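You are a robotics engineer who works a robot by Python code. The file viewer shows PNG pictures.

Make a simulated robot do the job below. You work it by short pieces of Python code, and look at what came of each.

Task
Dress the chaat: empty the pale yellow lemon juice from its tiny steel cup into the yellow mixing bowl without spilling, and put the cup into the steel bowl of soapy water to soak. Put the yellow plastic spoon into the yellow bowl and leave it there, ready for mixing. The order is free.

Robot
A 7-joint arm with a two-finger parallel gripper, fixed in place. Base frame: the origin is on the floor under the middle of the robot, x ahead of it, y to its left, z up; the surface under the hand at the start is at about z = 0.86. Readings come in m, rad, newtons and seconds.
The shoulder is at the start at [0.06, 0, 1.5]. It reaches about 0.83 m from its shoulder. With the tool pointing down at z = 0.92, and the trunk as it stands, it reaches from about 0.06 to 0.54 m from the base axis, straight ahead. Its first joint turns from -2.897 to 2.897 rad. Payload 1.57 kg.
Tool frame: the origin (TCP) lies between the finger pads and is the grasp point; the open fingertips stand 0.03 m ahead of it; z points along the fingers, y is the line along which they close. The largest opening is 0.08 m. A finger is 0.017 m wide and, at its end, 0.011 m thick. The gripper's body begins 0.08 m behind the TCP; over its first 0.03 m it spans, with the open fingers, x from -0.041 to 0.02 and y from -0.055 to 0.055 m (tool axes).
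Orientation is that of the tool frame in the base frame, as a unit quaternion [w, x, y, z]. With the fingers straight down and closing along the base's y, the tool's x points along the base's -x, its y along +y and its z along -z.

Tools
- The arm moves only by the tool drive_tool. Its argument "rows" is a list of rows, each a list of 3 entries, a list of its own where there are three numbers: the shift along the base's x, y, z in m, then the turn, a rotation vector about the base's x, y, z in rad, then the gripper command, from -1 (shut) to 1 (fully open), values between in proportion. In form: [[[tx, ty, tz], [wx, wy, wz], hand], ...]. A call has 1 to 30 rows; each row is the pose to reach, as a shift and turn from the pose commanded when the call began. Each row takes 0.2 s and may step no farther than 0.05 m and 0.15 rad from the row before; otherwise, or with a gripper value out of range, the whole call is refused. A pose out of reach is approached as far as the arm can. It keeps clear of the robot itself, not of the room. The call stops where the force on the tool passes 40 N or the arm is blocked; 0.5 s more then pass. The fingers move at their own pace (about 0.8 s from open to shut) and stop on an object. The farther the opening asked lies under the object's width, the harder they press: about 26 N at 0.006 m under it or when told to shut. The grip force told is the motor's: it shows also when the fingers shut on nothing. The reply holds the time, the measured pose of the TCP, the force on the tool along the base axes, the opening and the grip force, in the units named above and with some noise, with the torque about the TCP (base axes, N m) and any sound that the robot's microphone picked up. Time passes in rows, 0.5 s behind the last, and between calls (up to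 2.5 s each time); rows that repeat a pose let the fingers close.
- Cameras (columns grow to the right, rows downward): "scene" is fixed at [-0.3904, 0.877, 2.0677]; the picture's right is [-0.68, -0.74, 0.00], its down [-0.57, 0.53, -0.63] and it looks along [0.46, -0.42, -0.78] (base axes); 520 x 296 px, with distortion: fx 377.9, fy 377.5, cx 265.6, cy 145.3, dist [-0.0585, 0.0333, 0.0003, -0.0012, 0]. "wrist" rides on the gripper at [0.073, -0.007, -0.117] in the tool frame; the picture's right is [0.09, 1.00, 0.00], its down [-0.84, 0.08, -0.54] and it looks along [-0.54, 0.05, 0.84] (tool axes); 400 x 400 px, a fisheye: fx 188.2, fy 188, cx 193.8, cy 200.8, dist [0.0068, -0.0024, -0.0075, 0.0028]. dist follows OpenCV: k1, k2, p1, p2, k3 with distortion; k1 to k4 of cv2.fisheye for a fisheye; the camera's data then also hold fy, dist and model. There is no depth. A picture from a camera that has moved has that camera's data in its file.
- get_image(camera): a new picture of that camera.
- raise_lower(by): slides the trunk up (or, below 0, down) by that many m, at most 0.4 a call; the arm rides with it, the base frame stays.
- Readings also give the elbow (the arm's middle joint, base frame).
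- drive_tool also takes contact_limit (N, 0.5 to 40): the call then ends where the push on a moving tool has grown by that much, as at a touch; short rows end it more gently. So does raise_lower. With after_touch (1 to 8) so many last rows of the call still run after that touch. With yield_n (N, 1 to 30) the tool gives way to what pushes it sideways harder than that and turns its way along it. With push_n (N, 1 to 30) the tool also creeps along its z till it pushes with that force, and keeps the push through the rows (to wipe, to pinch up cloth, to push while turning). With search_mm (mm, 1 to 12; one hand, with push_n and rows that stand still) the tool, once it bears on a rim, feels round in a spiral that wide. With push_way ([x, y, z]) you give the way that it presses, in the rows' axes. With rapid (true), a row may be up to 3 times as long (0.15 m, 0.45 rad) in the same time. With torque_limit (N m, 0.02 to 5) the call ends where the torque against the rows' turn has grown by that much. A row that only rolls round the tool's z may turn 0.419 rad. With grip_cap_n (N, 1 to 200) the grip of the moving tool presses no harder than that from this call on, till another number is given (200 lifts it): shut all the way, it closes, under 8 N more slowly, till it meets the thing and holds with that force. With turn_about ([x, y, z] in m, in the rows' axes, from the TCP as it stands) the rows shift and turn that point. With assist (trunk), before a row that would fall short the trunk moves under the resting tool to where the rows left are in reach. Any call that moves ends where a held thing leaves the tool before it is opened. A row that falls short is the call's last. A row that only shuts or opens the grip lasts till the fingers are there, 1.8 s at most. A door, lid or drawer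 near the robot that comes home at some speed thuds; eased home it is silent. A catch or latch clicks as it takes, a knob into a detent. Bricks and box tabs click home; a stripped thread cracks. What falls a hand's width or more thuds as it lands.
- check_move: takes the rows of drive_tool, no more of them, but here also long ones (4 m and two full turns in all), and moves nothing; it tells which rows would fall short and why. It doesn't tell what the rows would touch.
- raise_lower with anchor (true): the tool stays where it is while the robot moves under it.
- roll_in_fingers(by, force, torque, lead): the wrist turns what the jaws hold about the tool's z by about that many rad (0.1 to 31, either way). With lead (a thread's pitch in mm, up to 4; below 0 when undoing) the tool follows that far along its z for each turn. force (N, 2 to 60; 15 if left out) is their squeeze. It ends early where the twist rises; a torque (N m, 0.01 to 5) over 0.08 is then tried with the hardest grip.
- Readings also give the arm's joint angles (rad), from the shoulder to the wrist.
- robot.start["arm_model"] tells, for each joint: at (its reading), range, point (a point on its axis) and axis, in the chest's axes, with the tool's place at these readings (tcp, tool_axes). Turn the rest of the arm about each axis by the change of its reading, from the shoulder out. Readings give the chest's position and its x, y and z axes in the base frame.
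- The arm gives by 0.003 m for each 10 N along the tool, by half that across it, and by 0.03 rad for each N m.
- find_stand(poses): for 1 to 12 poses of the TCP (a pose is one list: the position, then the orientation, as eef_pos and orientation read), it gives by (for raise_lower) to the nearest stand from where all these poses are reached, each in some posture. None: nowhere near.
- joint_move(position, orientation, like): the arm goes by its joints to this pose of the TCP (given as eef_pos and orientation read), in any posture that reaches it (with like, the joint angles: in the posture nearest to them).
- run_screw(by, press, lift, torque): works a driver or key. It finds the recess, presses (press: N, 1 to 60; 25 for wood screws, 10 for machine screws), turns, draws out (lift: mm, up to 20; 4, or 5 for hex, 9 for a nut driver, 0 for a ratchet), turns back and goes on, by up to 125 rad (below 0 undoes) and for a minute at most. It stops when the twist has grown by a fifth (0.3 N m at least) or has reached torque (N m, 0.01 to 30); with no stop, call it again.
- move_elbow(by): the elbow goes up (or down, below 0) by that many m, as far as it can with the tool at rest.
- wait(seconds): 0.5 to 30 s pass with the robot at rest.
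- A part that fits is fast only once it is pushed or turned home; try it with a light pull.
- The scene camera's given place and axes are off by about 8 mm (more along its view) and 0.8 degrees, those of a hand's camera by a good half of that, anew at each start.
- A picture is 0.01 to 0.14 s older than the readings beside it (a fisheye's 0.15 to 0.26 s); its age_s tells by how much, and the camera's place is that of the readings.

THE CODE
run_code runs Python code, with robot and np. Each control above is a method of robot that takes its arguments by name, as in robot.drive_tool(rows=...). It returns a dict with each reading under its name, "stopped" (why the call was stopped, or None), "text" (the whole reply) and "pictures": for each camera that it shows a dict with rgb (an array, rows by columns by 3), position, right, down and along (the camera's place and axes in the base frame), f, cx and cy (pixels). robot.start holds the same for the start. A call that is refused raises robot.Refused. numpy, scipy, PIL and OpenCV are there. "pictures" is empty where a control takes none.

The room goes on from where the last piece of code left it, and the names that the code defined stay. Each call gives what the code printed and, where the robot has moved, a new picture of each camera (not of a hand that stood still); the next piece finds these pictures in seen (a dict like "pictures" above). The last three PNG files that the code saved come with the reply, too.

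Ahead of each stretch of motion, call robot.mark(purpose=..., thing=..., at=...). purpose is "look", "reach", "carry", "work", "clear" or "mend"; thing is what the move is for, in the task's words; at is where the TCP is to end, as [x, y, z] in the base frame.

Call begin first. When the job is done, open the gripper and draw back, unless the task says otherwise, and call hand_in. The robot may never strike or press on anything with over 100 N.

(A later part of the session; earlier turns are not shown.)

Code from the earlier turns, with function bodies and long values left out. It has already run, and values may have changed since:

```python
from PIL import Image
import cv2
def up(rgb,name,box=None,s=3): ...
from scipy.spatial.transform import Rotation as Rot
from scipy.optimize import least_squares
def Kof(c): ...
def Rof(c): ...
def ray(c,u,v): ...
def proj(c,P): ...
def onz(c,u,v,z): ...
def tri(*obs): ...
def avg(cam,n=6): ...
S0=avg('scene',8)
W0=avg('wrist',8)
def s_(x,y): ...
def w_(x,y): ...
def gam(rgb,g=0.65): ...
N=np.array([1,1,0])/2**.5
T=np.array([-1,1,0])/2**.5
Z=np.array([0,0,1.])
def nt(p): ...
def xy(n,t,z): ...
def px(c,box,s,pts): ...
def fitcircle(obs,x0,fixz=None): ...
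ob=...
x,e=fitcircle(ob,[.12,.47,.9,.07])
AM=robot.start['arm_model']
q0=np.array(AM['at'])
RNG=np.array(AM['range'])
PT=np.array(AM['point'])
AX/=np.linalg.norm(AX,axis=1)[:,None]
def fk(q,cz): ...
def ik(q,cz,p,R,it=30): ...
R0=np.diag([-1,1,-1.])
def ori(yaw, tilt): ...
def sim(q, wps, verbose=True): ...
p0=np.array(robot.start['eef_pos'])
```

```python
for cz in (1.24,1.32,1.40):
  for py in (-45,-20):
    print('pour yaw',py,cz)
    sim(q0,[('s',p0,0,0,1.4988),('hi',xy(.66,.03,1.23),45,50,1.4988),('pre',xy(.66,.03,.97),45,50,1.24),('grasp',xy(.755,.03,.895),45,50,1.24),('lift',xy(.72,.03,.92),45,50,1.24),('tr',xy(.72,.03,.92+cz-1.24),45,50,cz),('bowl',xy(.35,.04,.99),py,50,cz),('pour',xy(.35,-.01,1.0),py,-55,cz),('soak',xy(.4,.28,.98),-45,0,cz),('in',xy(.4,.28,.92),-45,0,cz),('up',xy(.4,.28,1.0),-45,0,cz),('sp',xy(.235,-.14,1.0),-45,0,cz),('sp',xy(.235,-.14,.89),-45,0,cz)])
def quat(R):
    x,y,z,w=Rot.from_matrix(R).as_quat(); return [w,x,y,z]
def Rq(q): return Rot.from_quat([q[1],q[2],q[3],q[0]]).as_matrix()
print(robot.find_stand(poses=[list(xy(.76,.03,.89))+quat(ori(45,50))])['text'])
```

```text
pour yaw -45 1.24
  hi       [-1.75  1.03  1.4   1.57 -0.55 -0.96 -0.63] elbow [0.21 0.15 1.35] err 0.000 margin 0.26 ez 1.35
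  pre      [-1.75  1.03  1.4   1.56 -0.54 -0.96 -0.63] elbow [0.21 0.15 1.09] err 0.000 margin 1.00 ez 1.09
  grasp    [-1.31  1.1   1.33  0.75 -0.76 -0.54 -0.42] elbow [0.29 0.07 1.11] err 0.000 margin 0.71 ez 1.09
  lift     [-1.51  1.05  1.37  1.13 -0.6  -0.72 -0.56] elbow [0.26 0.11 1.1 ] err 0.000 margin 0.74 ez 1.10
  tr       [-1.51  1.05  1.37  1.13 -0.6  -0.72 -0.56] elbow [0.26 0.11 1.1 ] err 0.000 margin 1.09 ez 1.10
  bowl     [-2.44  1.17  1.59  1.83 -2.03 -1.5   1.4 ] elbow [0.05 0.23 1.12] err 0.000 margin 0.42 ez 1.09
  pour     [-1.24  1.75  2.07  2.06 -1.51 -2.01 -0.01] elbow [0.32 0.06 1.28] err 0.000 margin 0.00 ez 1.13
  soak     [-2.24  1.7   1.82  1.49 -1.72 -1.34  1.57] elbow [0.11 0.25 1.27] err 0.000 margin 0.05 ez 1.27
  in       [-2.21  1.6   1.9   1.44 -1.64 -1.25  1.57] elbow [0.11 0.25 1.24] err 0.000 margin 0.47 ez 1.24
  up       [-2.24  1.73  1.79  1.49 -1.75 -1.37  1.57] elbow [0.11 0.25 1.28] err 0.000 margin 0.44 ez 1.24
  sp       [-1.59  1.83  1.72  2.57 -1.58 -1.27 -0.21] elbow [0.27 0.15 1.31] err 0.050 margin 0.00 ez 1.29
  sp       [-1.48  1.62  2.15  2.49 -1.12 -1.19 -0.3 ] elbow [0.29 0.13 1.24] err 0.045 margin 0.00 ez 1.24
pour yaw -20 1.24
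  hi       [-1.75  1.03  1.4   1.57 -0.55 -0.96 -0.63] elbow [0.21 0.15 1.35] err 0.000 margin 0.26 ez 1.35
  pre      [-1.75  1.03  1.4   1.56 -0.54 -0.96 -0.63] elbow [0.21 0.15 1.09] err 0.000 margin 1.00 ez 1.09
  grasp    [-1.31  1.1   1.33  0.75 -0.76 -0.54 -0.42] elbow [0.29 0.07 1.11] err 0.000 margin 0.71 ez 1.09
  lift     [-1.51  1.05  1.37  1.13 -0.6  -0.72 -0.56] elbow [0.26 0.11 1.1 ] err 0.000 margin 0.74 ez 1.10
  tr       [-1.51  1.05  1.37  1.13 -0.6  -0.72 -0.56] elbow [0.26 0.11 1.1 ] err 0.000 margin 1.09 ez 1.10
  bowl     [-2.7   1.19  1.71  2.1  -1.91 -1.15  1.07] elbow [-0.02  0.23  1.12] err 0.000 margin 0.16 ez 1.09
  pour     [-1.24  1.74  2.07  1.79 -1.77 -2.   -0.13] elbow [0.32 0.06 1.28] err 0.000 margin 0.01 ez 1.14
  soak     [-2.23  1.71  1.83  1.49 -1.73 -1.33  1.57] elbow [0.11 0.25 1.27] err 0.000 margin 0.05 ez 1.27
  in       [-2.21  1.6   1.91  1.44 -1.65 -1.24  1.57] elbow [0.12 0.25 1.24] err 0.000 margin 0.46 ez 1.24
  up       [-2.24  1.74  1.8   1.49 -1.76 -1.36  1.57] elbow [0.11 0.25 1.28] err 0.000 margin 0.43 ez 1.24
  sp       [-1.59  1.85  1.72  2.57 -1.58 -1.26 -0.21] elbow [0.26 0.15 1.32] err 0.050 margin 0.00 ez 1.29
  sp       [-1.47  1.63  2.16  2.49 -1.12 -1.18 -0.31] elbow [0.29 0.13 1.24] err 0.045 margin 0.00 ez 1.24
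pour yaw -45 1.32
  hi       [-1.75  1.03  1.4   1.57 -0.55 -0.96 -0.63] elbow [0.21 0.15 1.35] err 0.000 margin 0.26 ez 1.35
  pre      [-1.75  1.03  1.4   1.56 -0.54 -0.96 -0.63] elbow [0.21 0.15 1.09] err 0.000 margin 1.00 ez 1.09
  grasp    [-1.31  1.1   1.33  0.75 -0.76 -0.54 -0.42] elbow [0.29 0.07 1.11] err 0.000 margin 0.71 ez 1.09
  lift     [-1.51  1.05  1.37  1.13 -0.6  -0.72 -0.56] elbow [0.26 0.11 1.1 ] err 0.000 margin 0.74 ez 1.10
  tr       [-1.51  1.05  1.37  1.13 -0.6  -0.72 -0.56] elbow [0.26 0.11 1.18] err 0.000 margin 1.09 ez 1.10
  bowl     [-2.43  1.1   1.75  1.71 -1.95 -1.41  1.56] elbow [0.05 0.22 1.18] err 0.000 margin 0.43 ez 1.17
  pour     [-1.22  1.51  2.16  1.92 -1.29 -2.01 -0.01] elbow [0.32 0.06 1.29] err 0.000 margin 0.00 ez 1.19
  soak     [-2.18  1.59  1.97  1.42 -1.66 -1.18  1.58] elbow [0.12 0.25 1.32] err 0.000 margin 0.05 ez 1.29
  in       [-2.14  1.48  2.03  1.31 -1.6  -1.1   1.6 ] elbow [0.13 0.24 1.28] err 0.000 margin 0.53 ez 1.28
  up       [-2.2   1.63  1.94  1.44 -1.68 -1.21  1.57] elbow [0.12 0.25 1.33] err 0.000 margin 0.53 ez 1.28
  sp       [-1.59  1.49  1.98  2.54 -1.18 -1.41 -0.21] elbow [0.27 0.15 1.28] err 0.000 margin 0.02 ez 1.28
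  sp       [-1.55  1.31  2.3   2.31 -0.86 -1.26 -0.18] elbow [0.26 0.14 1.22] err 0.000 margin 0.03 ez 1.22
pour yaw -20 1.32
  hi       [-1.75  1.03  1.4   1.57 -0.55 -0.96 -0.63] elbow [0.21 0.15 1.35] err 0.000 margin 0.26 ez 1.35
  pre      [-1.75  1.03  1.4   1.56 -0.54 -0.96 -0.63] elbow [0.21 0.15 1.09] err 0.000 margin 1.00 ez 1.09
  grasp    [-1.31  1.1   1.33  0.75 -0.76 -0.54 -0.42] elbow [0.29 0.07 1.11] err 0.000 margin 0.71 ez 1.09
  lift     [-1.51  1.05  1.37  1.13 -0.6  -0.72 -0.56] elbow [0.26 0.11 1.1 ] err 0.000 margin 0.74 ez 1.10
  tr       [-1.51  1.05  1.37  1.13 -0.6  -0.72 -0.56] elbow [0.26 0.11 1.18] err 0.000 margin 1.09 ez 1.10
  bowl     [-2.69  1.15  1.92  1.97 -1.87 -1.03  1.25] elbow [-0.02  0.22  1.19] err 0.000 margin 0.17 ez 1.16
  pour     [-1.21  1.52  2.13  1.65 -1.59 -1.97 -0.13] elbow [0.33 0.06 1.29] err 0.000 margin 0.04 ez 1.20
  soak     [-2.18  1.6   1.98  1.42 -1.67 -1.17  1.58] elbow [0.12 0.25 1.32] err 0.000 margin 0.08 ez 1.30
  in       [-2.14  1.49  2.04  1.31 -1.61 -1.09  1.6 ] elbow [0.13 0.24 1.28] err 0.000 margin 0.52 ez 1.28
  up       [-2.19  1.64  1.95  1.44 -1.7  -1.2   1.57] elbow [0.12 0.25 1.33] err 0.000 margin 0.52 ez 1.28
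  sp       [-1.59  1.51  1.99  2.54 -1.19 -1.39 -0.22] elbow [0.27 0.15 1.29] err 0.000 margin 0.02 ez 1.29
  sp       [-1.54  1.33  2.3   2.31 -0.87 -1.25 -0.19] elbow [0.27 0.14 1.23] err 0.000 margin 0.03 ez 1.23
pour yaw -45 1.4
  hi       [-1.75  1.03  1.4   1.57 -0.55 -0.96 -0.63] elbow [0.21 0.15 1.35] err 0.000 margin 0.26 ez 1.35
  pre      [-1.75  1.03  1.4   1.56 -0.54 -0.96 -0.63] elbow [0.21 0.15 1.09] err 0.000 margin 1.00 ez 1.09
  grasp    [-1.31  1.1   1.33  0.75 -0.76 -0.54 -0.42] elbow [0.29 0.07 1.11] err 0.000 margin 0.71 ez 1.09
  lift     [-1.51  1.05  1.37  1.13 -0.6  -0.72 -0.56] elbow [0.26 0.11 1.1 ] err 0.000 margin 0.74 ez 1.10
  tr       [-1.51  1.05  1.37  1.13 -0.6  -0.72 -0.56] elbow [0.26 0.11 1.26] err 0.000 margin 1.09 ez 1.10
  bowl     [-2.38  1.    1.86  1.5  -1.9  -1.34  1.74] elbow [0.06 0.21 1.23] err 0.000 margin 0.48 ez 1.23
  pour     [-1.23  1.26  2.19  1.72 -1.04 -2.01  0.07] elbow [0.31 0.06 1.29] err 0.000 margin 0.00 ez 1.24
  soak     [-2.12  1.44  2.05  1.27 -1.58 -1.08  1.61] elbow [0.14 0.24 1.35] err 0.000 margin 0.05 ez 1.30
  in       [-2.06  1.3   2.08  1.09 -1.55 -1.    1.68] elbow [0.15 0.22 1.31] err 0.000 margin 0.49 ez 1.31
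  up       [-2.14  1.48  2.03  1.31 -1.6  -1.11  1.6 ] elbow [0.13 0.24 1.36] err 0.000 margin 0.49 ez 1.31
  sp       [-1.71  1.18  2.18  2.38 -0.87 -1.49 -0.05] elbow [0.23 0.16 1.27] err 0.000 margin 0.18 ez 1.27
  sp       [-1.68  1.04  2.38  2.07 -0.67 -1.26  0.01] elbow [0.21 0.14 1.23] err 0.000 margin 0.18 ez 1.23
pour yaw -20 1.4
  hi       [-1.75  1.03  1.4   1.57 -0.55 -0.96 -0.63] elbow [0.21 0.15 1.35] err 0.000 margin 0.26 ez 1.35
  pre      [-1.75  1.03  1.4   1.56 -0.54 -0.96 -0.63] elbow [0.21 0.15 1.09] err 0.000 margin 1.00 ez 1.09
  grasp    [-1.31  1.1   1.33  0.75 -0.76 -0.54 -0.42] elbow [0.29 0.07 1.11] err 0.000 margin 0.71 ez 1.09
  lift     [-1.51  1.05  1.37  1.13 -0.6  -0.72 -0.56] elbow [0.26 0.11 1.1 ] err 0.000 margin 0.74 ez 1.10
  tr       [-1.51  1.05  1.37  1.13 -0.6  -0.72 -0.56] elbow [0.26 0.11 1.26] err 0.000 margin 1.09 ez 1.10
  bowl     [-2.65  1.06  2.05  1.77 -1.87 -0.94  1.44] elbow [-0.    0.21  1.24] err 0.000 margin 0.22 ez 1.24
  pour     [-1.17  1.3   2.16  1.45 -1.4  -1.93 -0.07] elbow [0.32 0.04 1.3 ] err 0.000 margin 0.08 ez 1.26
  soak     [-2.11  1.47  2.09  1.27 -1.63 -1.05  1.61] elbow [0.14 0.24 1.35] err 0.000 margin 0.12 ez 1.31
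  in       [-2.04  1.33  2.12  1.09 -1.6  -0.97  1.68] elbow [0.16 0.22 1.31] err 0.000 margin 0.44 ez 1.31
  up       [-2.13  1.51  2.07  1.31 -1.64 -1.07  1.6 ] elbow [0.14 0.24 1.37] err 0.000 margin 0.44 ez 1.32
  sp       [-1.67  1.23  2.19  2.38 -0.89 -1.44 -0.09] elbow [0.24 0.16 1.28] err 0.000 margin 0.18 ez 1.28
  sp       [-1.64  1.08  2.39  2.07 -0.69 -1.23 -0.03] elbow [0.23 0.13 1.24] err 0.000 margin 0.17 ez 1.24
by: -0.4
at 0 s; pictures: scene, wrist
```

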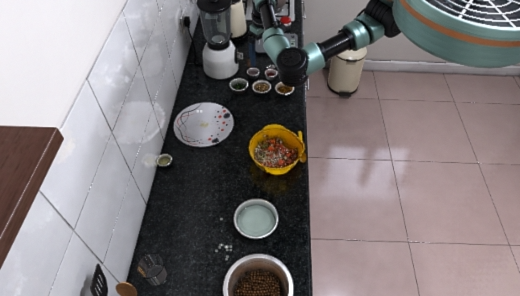

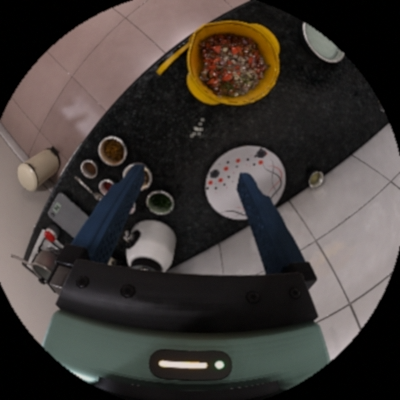

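```python
cur={'p':np.array(robot.start['eef_pos']),'R':Rq(robot.start['orientation']),'r':robot.start}
def upd(r,show=True):
    cur['p']=np.array(r['eef_pos']);cur['R']=Rq(r['orientation']);cur['r']=r
    if show:
        z=cur['R'][:,2];y=cur['R'][:,1]
        print('t',r['time'],'stop',r['stopped'],'ntz',nt(cur['p']),'z',nt(z),'y',nt(y),'F',r['contact_force'],'Tq',r['wrist_torque'],'w',r['grip_width'],r['gripper_force'],'\n q',r['joint angles'],'elbow',nt(np.array(r['elbow'])),'cz',r['chest position'][2])
        for l in r['text'].split('\n'):
            if any(k in l.lower() for k in ('sound','short','heard','stop')): print('  !',l)
    return r
def mj(s): return s*s*(3-2*s)
def rows_of(poses):
    return [[[float(a) for a in p-cur['p']],[float(a) for a in Rot.from_matrix(R@cur['R'].T).as_rotvec()],float(g)] for p,R,g in poses]
def line(p1,R1,g,n,ease=mj,p0=None,R0_=None):
    p0=cur['p'] if p0 is None else p0; Ra=cur['R'] if R0_ is None else R0_
    w=Rot.from_matrix(R1@Ra.T).as_rotvec()
    return [(p0+(p1-p0)*ease(s),Rot.from_rotvec(w*ease(s)).as_matrix()@Ra,g) for s in np.arange(1,n+1)/n]
def steps(poses):
    ps=[cur['p']]+[p[0] for p in poses];Rs=[cur['R']]+[p[1] for p in poses]
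    return max(np.linalg.norm(a-b) for a,b in zip(ps,ps[1:])),max(Rot.from_matrix(a@b.T).magnitude() for a,b in zip(Rs,Rs[1:]))
def go(poses,**k): return upd(robot.drive_tool(rows=rows_of(poses),**k))
def chk(poses): print(steps(poses),robot.check_move(rows=rows_of(poses))['text'])
ps=line(xy(.66,.033,1.25),ori(45,50),1,13)
chk(ps)
robot.mark(purpose='reach',thing='tiny steel cup of lemon juice',at=[float(a) for a in xy(.66,.033,.97)])
go(ps)
W1=avg('wrist',4)
up(gam(W1['rgb']),'a.png',None,2.5)
upd(robot.raise_lower(by=-0.28))
W2=avg('wrist',6);S2=avg('scene',4)
up(gam(W2['rgb']),'b.png',None,2.5)
```

```text
(np.float64(0.039773868963879536), 0.13322174465846828) every row is in reach
t 3.1 stop None ntz [0.6597 0.0332 1.251 ] z [ 0.7666 -0.0008 -0.6421] y [0.0018 1.     0.0009] F [0.4, -0.8, -0.3] Tq [0.0, 0.0, 0.04] w 0.0798 0.1 
 q [-1.765, 1.093, 1.417, 1.592, -0.597, -0.981, -0.656] elbow [0.2167 0.1642 1.3681] cz 1.4988
t 7.2 stop None ntz [0.6588 0.0334 0.9722] z [ 0.7666 -0.0008 -0.6421] y [0.0018 1.     0.0009] F [0.9, 0.7, -0.9] Tq [0.02, 0.02, 0.01] w 0.0798 0.1 
 q [-1.766, 1.103, 1.426, 1.592, -0.6, -0.976, -0.665] elbow [0.2159 0.1654 1.0907] cz 1.2212
at 7 s; pictures: scene, wrist, a.png, b.png
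```

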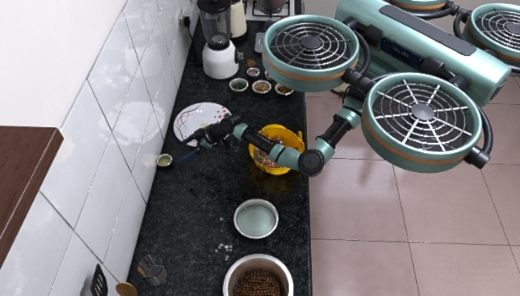

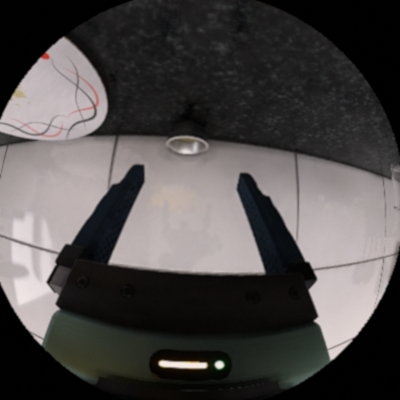

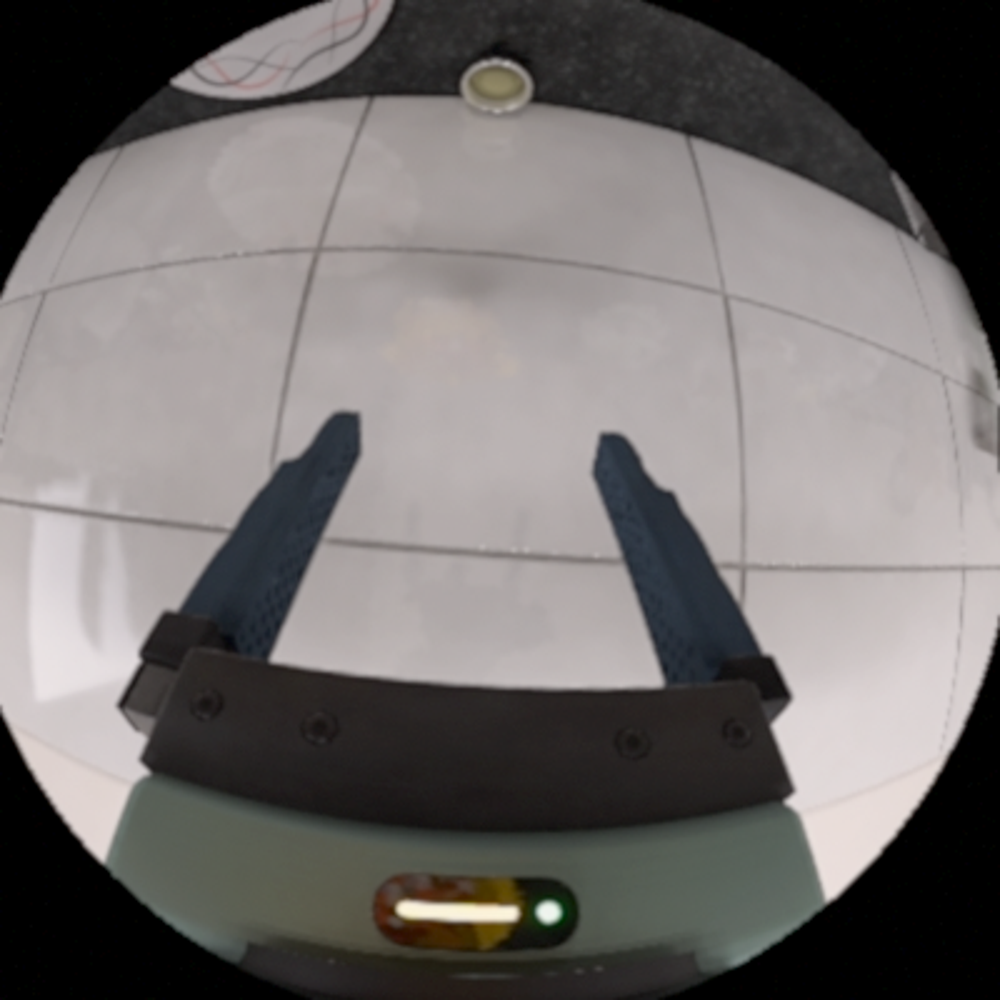

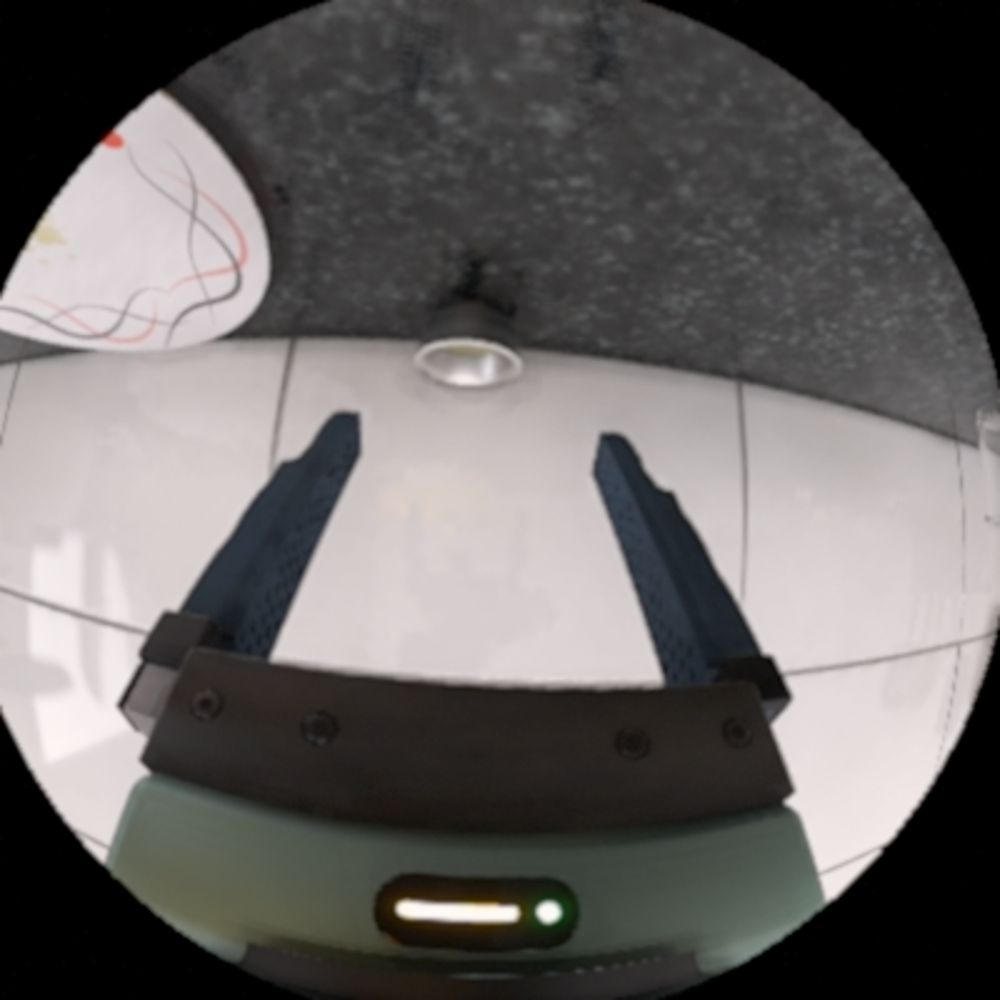

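```python
up(gam(W1['rgb']),'a.png',(174,12,224,52),20)
up(gam(W2['rgb'],.55),'b.png',(157,105,217,165),16)
tips=np.array([[x,y,.03] for y in(-.04,.04) for x in (.0085,-.0085)]+[[.0085,y,.03] for y in(-.051,.051)])
im=cv2.resize(gam(W2['rgb'])[150:230,100:280],None,fx=6,fy=6,interpolation=cv2.INTER_CUBIC)
for u,v in proj(W2,cur['p']+tips@cur['R'].T): cv2.circle(im,(int((u-100+.5)*6),int((v-150+.5)*6)),3,(255,0,0),-1)
Image.fromarray(im).save('c.png')
print(cur['R'].T@(W2['position']-cur['p']),cur['R'].T@Rof(W2))
```

```text
[ 0.071  -0.0063 -0.1165] [[ 0.0923 -0.8358 -0.5413]
 [ 0.9958  0.0773  0.0503]
 [-0.0002 -0.5436  0.8393]]
at 7 s; pictures: a.png, b.png, c.png
```

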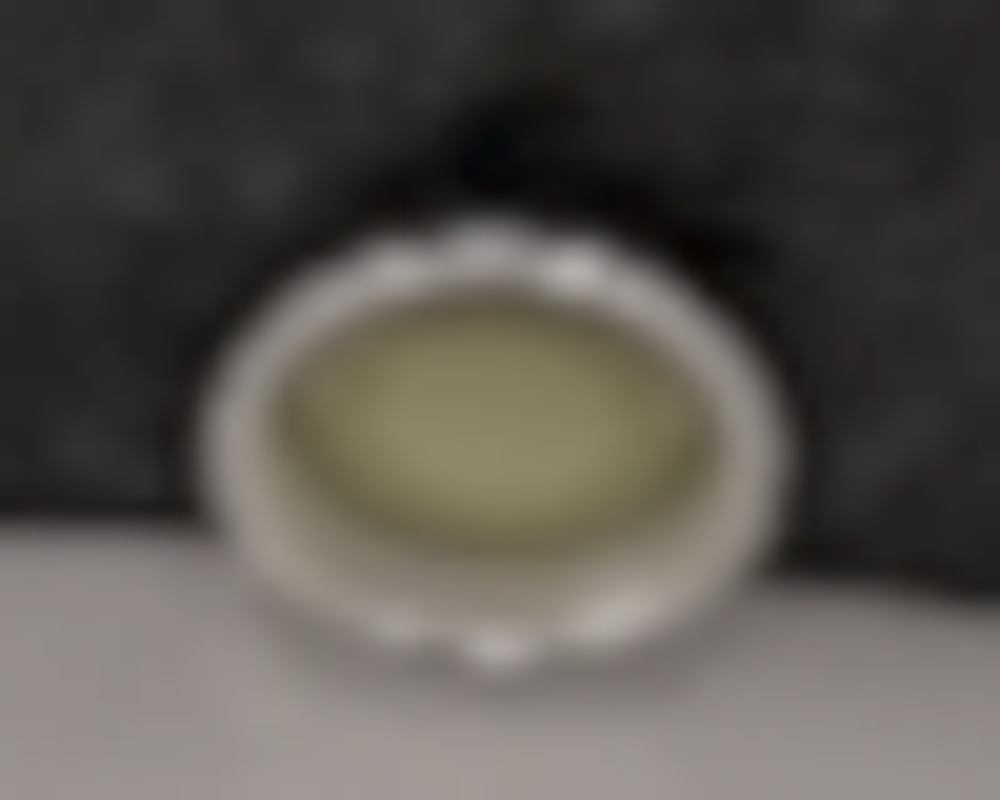

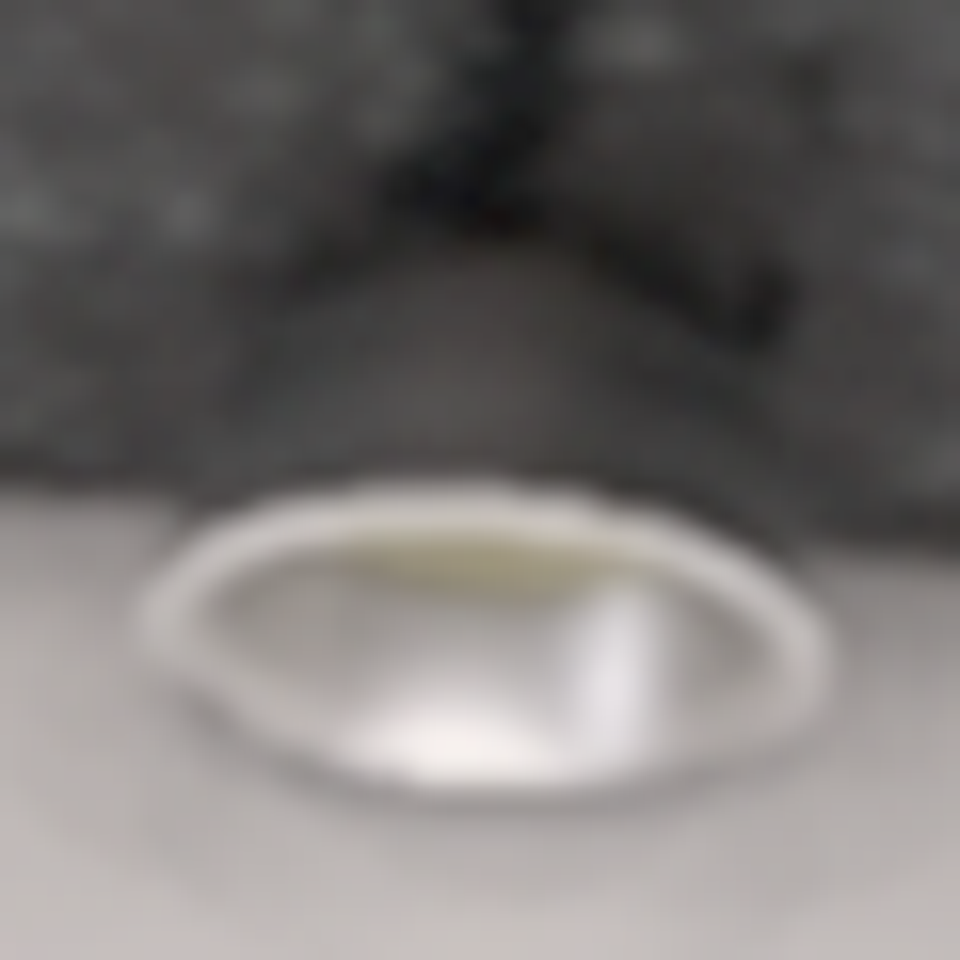

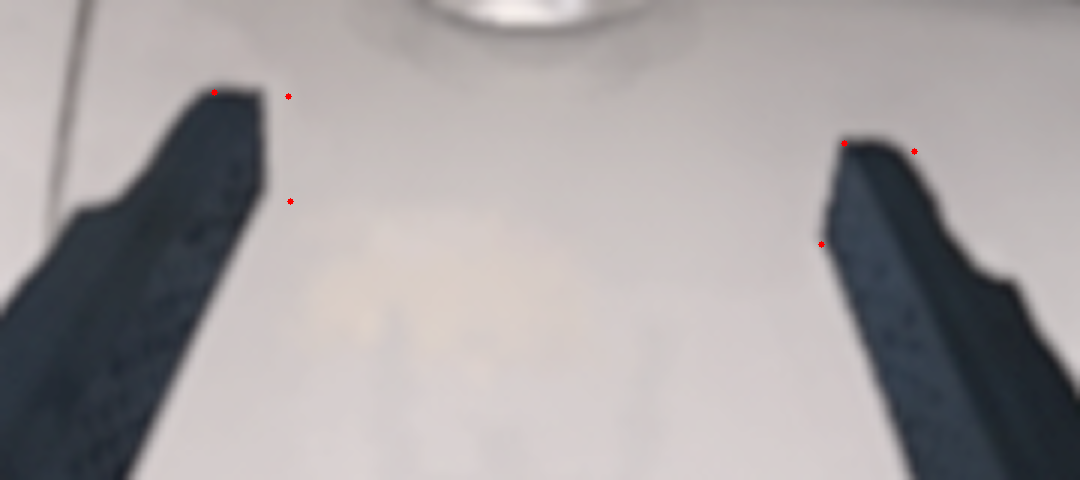

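```python
r=robot.get_image(camera='wrist');print(r.keys());print(r['text'])
R0s=Rq(robot.start['orientation'])
for W in (W0,W1,W2): print(W['position'])
print(R0s.T@(W0['position']-np.array(robot.start['eef_pos'])),R0s.T@Rof(W0))
def grid(W,name,box,s,g=.65):
    im=cv2.resize(gam(W['rgb'],g)[box[1]:box[3],box[0]:box[2]],None,fx=s,fy=s,interpolation=cv2.INTER_CUBIC);Image.fromarray(im).save(name)
grid(W0,'a.png',(200,120,400,340),5);grid(W1,'b.png',(0,0,400,250),4);grid(W2,'c.png',(0,30,400,290),4)
```

```text
dict_keys(['stopped', 'text', 'taken', 'pictures'])
taken
[0.3315 0.1398 1.3702]
[0.3517 0.389  1.2719]
[0.3511 0.3898 0.9926]
[ 0.0716 -0.0072 -0.1177] [[ 0.094  -0.8366 -0.5397]
 [ 0.9956  0.0786  0.0516]
 [-0.0007 -0.5422  0.8403]]
at 7 s; pictures: a.png, b.png, c.png
```

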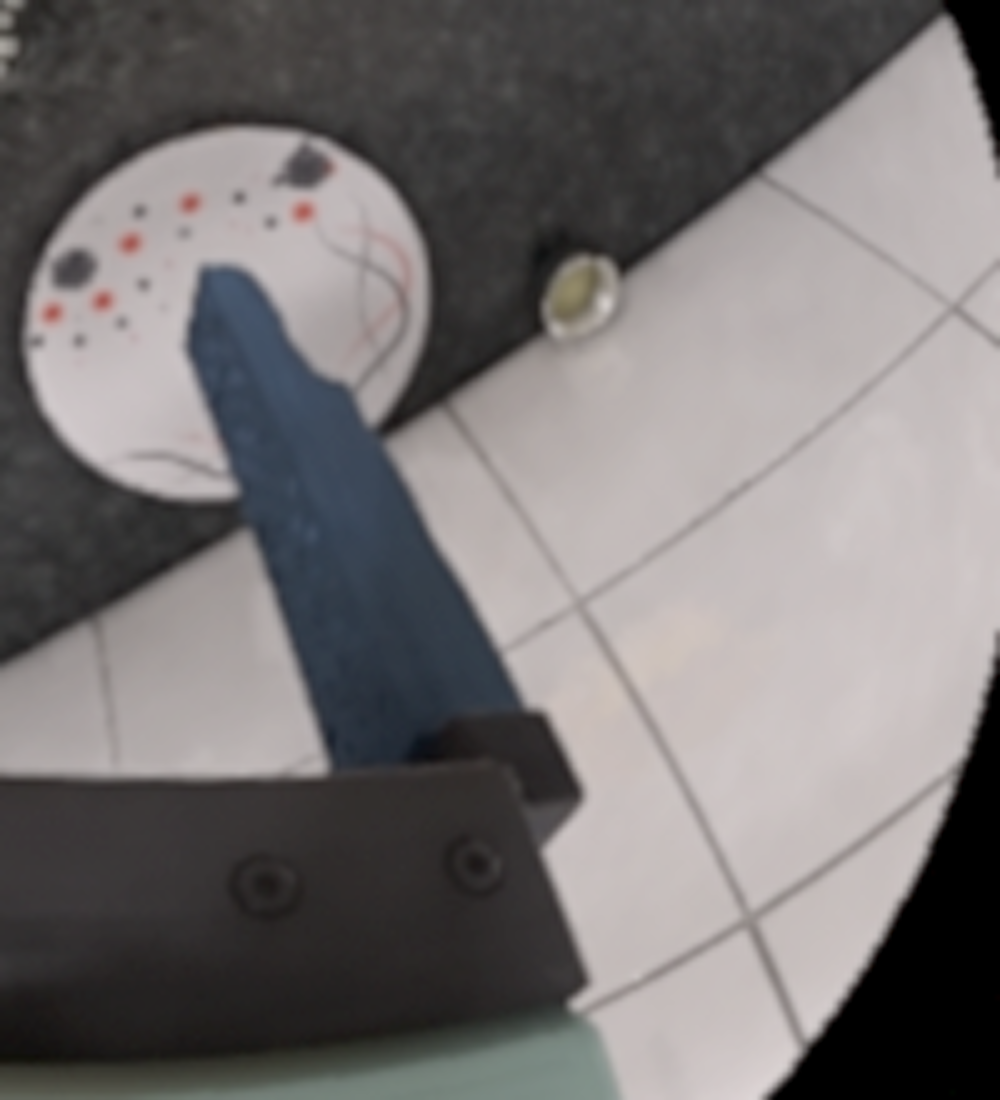

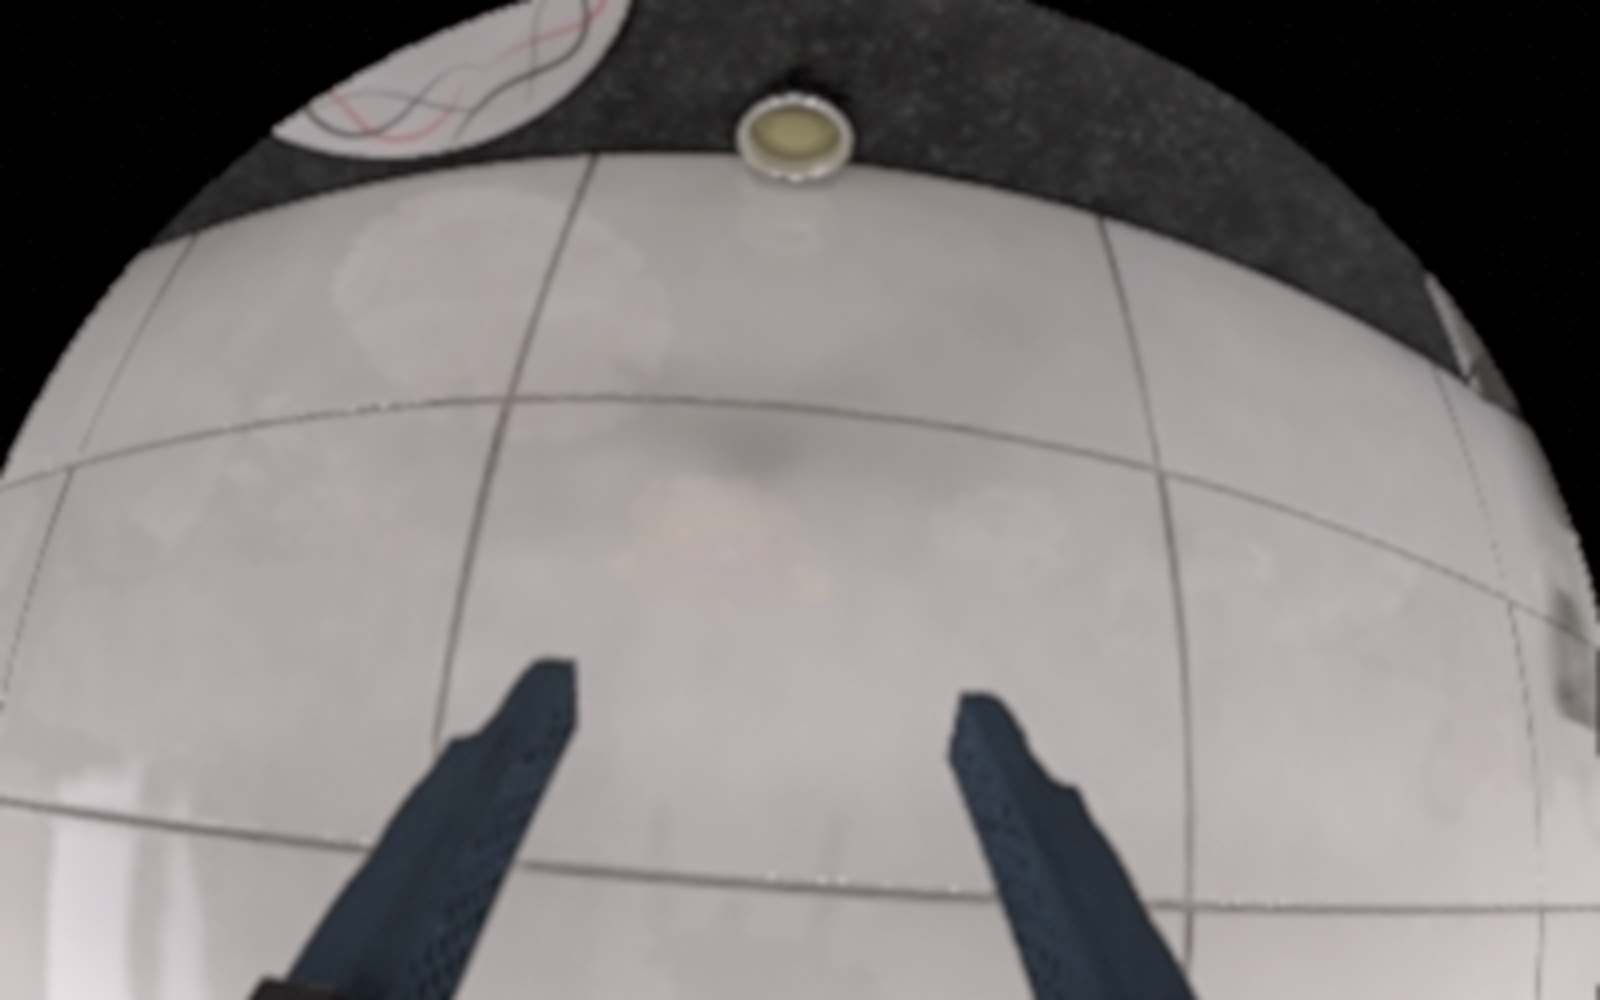

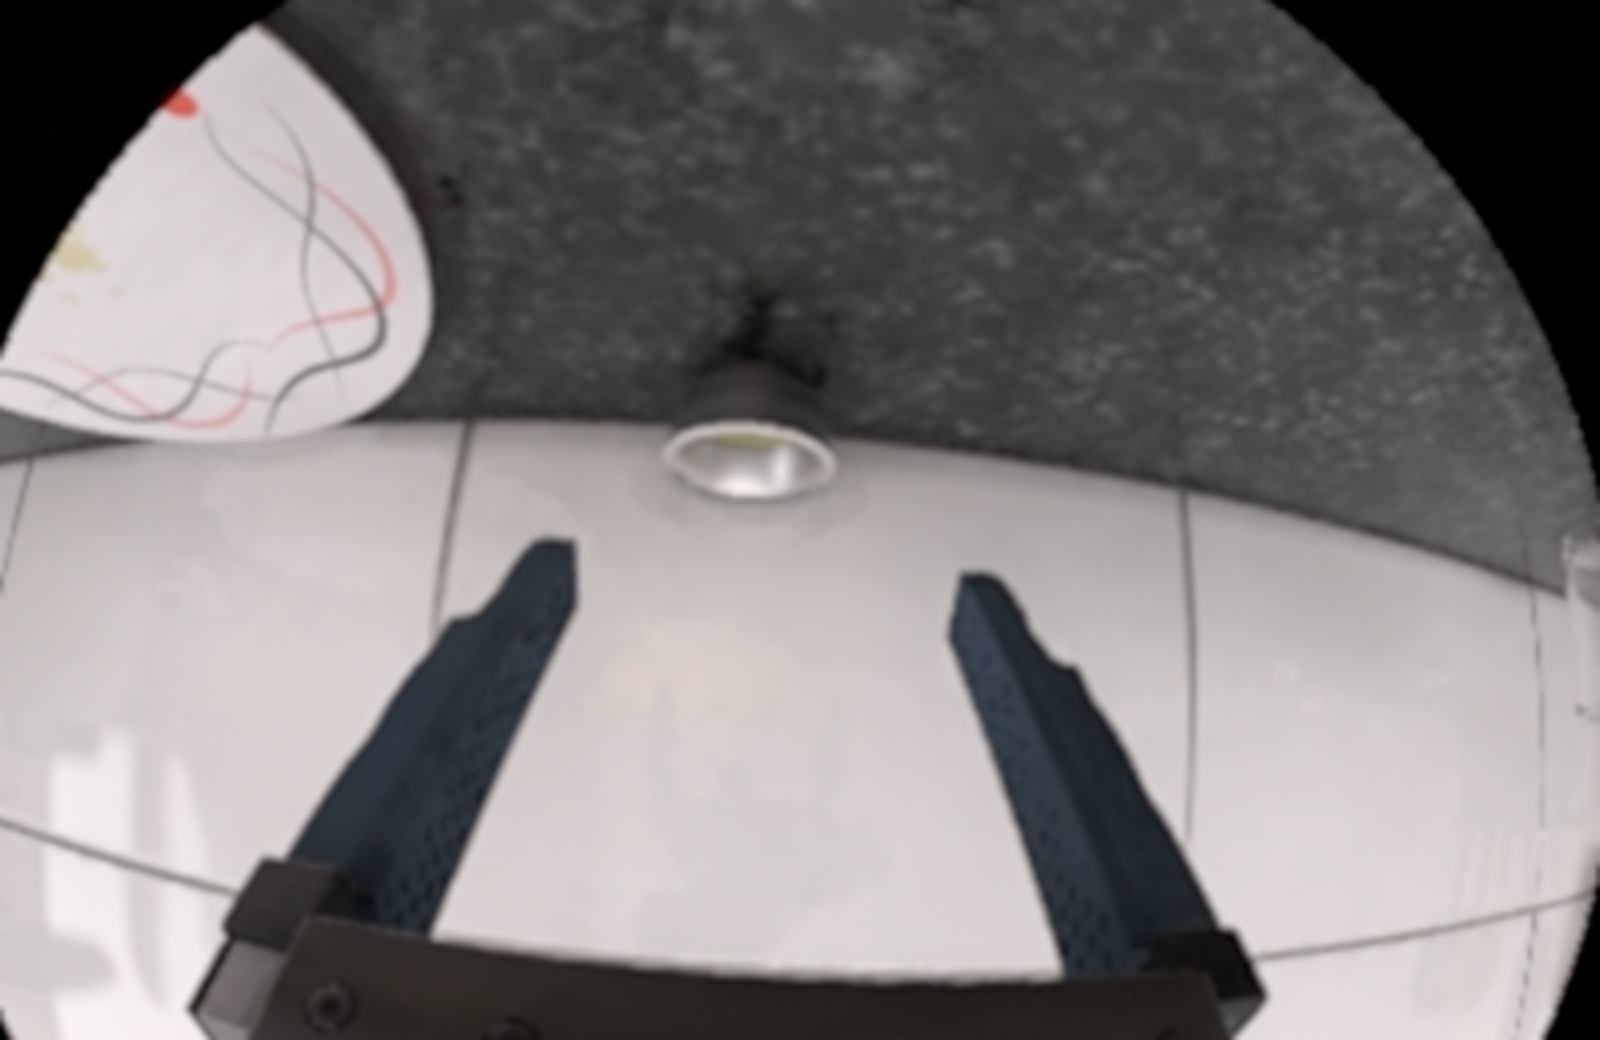

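```python
def corr(c,d):
    c=dict(c);R=Rof(c);R2=R@Rot.from_rotvec(d[3:6]).as_matrix()
    c['position']=c['position']+R@d[:3];c['right'],c['down'],c['along']=R2.T;return c
def P_(box,s,x,y): return np.array([box[0]+(x+.5)/s-.5,box[1]+(y+.5)/s-.5])
tile=[]
for W,box,s,d in [(W0,(200,120),5,{(0,0):(446,404),(1,0):(760,176),(0,1):(581,602),(1,1):(955,308),(0,2):(750,918),(-1,0):(97,617)}),
 (W1,(0,0),4,{(-1,0):(197,233),(0,0):(594,154),(1,0):(1101,218),(2,0):(1434,362),(-1,1):(72,467),(0,1):(509,401),(1,1):(1160,473),(2,1):(1508,602),(1,2):(1190,906),(2,2):(1542,909)}),
 (W2,(0,30),4,{(-1,0):(32,458),(0,0):(470,422),(1,0):(1183,488),(2,0):(1532,585),(2,1):(1537,908)}),
 (S0,(120,0),4,{(0,0):(176,570),(1,0):(107,818),(0,1):(78,257)})]:
    for k,v in d.items(): tile.append((W,k,P_(box,s,*v)))
free=[[s_(427,462),w_(644,521)],[s_(382,562),w_(784,459)],[s_(358,557),w_(782,487)],[s_(718,527),w_(477,217)],[s_(659,352),w_(337,452)],[s_(475,337),w_(481,607)],
 px(S0,(235,110),12,[(433,462)])+px(W0,(140,0),7,[(610,540)]),px(S0,(235,110),12,[(555,622)])+px(W0,(140,0),7,[(668,350)]),px(S0,(235,110),12,[(640,538)])+px(W0,(140,0),7,[(540,345)])]
cupo=px(W1,(174,12),20,[(200,455),(240,340),(360,250),(490,222),(620,248),(745,340),(792,460),(745,570),(620,648),(495,670),(370,638),(245,560)])+px(W2,(157,105),16,[(138,625),(200,540),(320,492),(480,480),(650,508),(780,575),(835,660),(780,735),(640,778),(490,795),(340,770),(210,700)])
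Cc=np.array([.0725,-.007,-.117]);Rc=(R0s.T@Rof(W0)+cur['R'].T@Rof(W2))/2
TC=dict(W0);TC['position']=Cc;TC['right'],TC['down'],TC['along']=Rc.T
tipo=[((.0085,-.04),(262,92)),((-.0085,-.04),(266,188)),((.0085,.04),(843,140)),((-.0085,.04),(825,238))]
th=np.linspace(0,2*np.pi,240)
def circres(c,uv,ctr,r):
    q=proj(c,ctr+r*np.c_[np.cos(th),np.sin(th),0*th]);d=np.linalg.norm(q-uv,axis=1);i=d.argmin()
    t_=q[(i+1)%239]-q[(i-1)%239];t_/=np.linalg.norm(t_);e=uv-q[i];return t_[0]*e[1]-t_[1]*e[0]
def res(x,usetip=True):
    dw,ds=x[:6],x[6:12];nw,ya,t0,dt,z0,z1,dz=x[12:19];cup=x[19:23];fw,fg=x[23:25]
    C=lambda c:corr(c,ds if c['model']=='radial' else dw)
    o=[]
    for W,(i,j),uv in tile:
        t=t0+i*dt;o+=list((proj(C(W),xy(nw+ya*t,t,z0 if j==0 else z1+(j-1)*dz))[0]-uv)/.5)
    for f in free:
        ob=[(C(c),u,v) for c,u,v in f];p,_=tri(*ob)
        for c,u,v in ob:o+=list((proj(c,p)[0]-[u,v])/.7)
    for c,u,v in cupo:o.append(circres(C(c),np.array([u,v]),xy(*cup[:3]),cup[3])/.5)
    if usetip:
        for (a,b),uv in tipo:o+=list((proj(corr(TC,dw),np.array([a*fw,b+np.sign(b)*fg,.03]))[0]-P_((100,150),6,*uv))/.5)
    o+=list(dw[:3]/.003)+list(dw[3:]/.006)+list(ds[:3]/.007)+list(ds[3:]/.011)+[(fw-1)/.1,fg/.001]
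    return np.array(o)
x0=np.r_[np.zeros(12),.8,0,-.085,.305,.855,1.06,.2,.765,.033,.885,.03,1,0]
for ut in (False,True):
    s=least_squares(res,x0,args=(ut,),x_scale=.01);X=s.x;sd=np.sqrt(np.diag(np.linalg.inv(s.jac.T@s.jac)))
    print('rms',np.std(s.fun),'\ndw',X[:6],'\nds',X[6:12],'\nwall',X[12:19],'\ncup',X[19:23],sd[19:23],X[23:])
DW,DS=X[:6],X[6:12]
def CC(c): return corr(c,DS if c['model']=='radial' else DW)
for f in free: print(nt(tri(*[(CC(c),u,v) for c,u,v in f])[0]))
```

```text
rms 6.049122531059577 
dw [-0.0072  0.0181  0.0038 -0.0026  0.0206 -0.0007] 
ds [-0.0233  0.063   0.1114  0.0249  0.0072  0.0022] 
wall [ 0.8059 -0.0289 -0.0947  0.3097  0.8719  1.0857  0.1986] 
cup [0.7718 0.0236 0.904  0.0311] [0.0022 0.0023 0.0021 0.0003] [1. 0.]
rms 5.925195893561183 
dw [ 0.0011  0.002   0.0055 -0.      0.0061  0.0048] 
ds [-0.0246  0.0677  0.109   0.016   0.0126  0.0087] 
wall [ 0.8025 -0.0111 -0.0893  0.308   0.8558  1.0699  0.1986] 
cup [0.7702 0.0278 0.8871 0.031 ] [0.0019 0.0005 0.0007 0.0003] [0.9152 0.001 ]
[ 0.5715 -0.2423  0.7937]
[ 0.5974 -0.0788  0.8185]
[ 0.6261 -0.0955  0.8085]
[ 0.2377 -0.1665  0.7802]
[ 0.3015 -0.4818  0.7353]
[ 0.5397 -0.4679  0.7768]
[ 0.364  -0.0336  0.8237]
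[0.3195 0.0343 0.8313]
[ 0.2912 -0.0038  0.827 ]
at 7 s; pictures: none, as the robot has not moved
```

```python
tile_all=tile;tile=[t for t in tile_all if t[0] is not S0]
for ut in (False,True):
    s=least_squares(res,x0,args=(ut,),x_scale=.01);X=s.x;sd=np.sqrt(np.diag(np.linalg.inv(s.jac.T@s.jac)))
    print('rms',np.std(s.fun),'\ndw',X[:6],'\nds',X[6:12],'\nwall',X[12:19],'\ncup',X[19:23],sd[19:23],X[23:])
print(np.round(s.fun,1))
DW,DS=X[:6],X[6:12]
for f in free: print(nt(tri(*[(CC(c),u,v) for c,u,v in f])[0]))
im=cv2.resize(gam(S0['rgb'],1.3)[0:296,40:240],None,fx=4,fy=4,interpolation=cv2.INTER_CUBIC)
nw,ya,t0,dt,z0,z1,dz=X[12:19]
for i in(-1,0,1,2):
  for j in (0,1,2):
    t=t0+i*dt;u,v=proj(CC(S0),xy(nw+ya*t,t,z0 if j==0 else z1+(j-1)*dz))[0];cv2.circle(im,(int((u-40+.5)*4),int((v+.5)*4)),3,(255,0,0),-1)
Image.fromarray(im).save('a.png')
```

```text
rms 0.623777302013041 
dw [ 0.0022  0.0039  0.0019  0.0054 -0.0079  0.0043] 
ds [ 0.0016 -0.0009 -0.0003  0.0023  0.0075  0.0006] 
wall [ 0.7966  0.0038 -0.092   0.3057  0.8611  1.0655  0.2033] 
cup [0.7646 0.0249 0.8891 0.0308] [0.0022 0.0024 0.0021 0.0003] [1. 0.]
rms 0.6496562295938771 
dw [ 0.0032  0.0028  0.0031  0.005  -0.0068  0.0041] 
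ds [ 0.0015 -0.0006 -0.0002  0.0014  0.0069  0.0003] 
wall [ 0.7976  0.0027 -0.0906  0.3057  0.86    1.0643  0.2033] 
cup [0.7658 0.0262 0.8879 0.0308] [0.0019 0.0005 0.0007 0.0003] [0.9296 0.0016]
[-0.5 -0.1 -0.5 -0.6 -0.2  1.5  0.1 -0.1 -0.1  0.6 -0.3  0.3 -0.4 -0.2
  1.   0.  -0.1 -1.6 -0.1  0.1  0.3  0.3  0.3  0.1  1.5 -0.3  1.2 -1.2
  0.9  0.1  0.1 -0.6 -0.4  0.4  0.4 -0.2 -1.2  1.1 -1.4  0.1 -1.5 -0.4
  0.1  0.   0.   0.1  0.1  0.1  0.1  0.1 -0.1 -0.1 -0.1 -0.2  0.1 -0.
  0.2  0.1 -0.  -0.  -0.  -0.   0.1  0.   0.   0.1 -0.4 -0.  -0.4 -0.5
  0.2 -0.   0.2  0.2  0.1 -0.   0.1  0.1  0.9  0.1  0.4  1.   0.6 -0.
  0.1 -0.1  0.   0.7  0.1  0.9 -1.4 -1.4  0.2  0.9  0.9 -0.2 -1.1 -0.5
  0.   1.7  1.3 -1.4  0.1  0.2  0.1  1.2  0.4 -0.4 -0.6 -1.2  1.1  0.9
  1.   0.8 -1.1  0.7  0.2 -0.1 -0.   0.1  0.6  0.  -0.7  1.6]
[ 0.5484 -0.2353  0.8677]
[ 0.5796 -0.0893  0.8708]
[ 0.6085 -0.1052  0.859 ]
[ 0.2315 -0.1647  0.8557]
[ 0.2969 -0.4034  0.8852]
[ 0.5097 -0.4171  0.8877]
[ 0.3515 -0.0456  0.8852]
[0.3083 0.0178 0.8833]
[ 0.281  -0.0177  0.8834]
at 7 s; pictures: a.png
```

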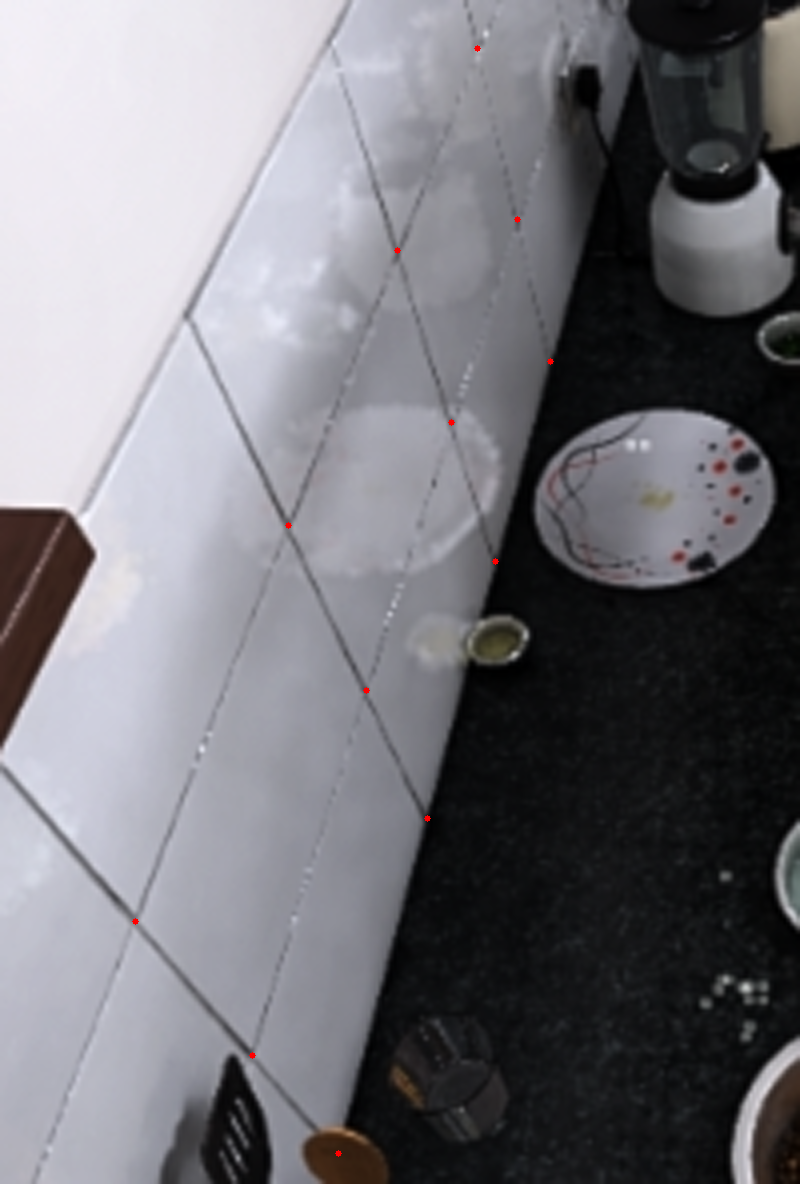

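```python
CUP=xy(.7658,.0262,.888);RG=ori(45,50);pg=CUP-RG[:,2]*.015
cur['p']=xy(.6597,.0332,1.251)+[0,0,-.28]
ps=line(pg,RG,1,11)
chk(ps)
robot.mark(purpose='reach',thing='tiny steel cup of lemon juice',at=[float(a) for a in pg])
go(ps);print(nt(pg))
W3=avg('wrist',5)
def overlay(W,name,pts,box,s,g=.6):
    im=cv2.resize(gam(W['rgb'],g)[box[1]:box[3],box[0]:box[2]],None,fx=s,fy=s,interpolation=cv2.INTER_CUBIC)
    for u,v in proj(CC(W),np.array(pts)): cv2.circle(im,(int((u-box[0]+.5)*s),int((v-box[1]+.5)*s)),2,(255,0,0),-1)
    Image.fromarray(im).save(name)
def ring(c,r,n=16,R=np.eye(3)): return [c+r*(R@[np.cos(a),np.sin(a),0]) for a in np.arange(n)*2*np.pi/n]
overlay(W3,'a.png',ring(CUP,.0305),(110,130,280,250),7)
```

```text
(np.float64(0.016307986306421985), 0.00030207627084603394) every row is in reach
t 9.7 stop None ntz [0.7537 0.024  0.8969] z [ 0.7668 -0.0016 -0.6419] y [0.0035 1.     0.0017] F [0.3, -1.0, 0.8] Tq [-0.03, -0.02, 0.01] w 0.0798 0.1 
 q [-1.346, 1.124, 1.346, 0.846, -0.73, -0.611, -0.473] elbow [0.2891 0.0761 1.0972] cz 1.2211
[0.7543 0.0262 0.8976]
at 10 s; pictures: scene, wrist, a.png
```

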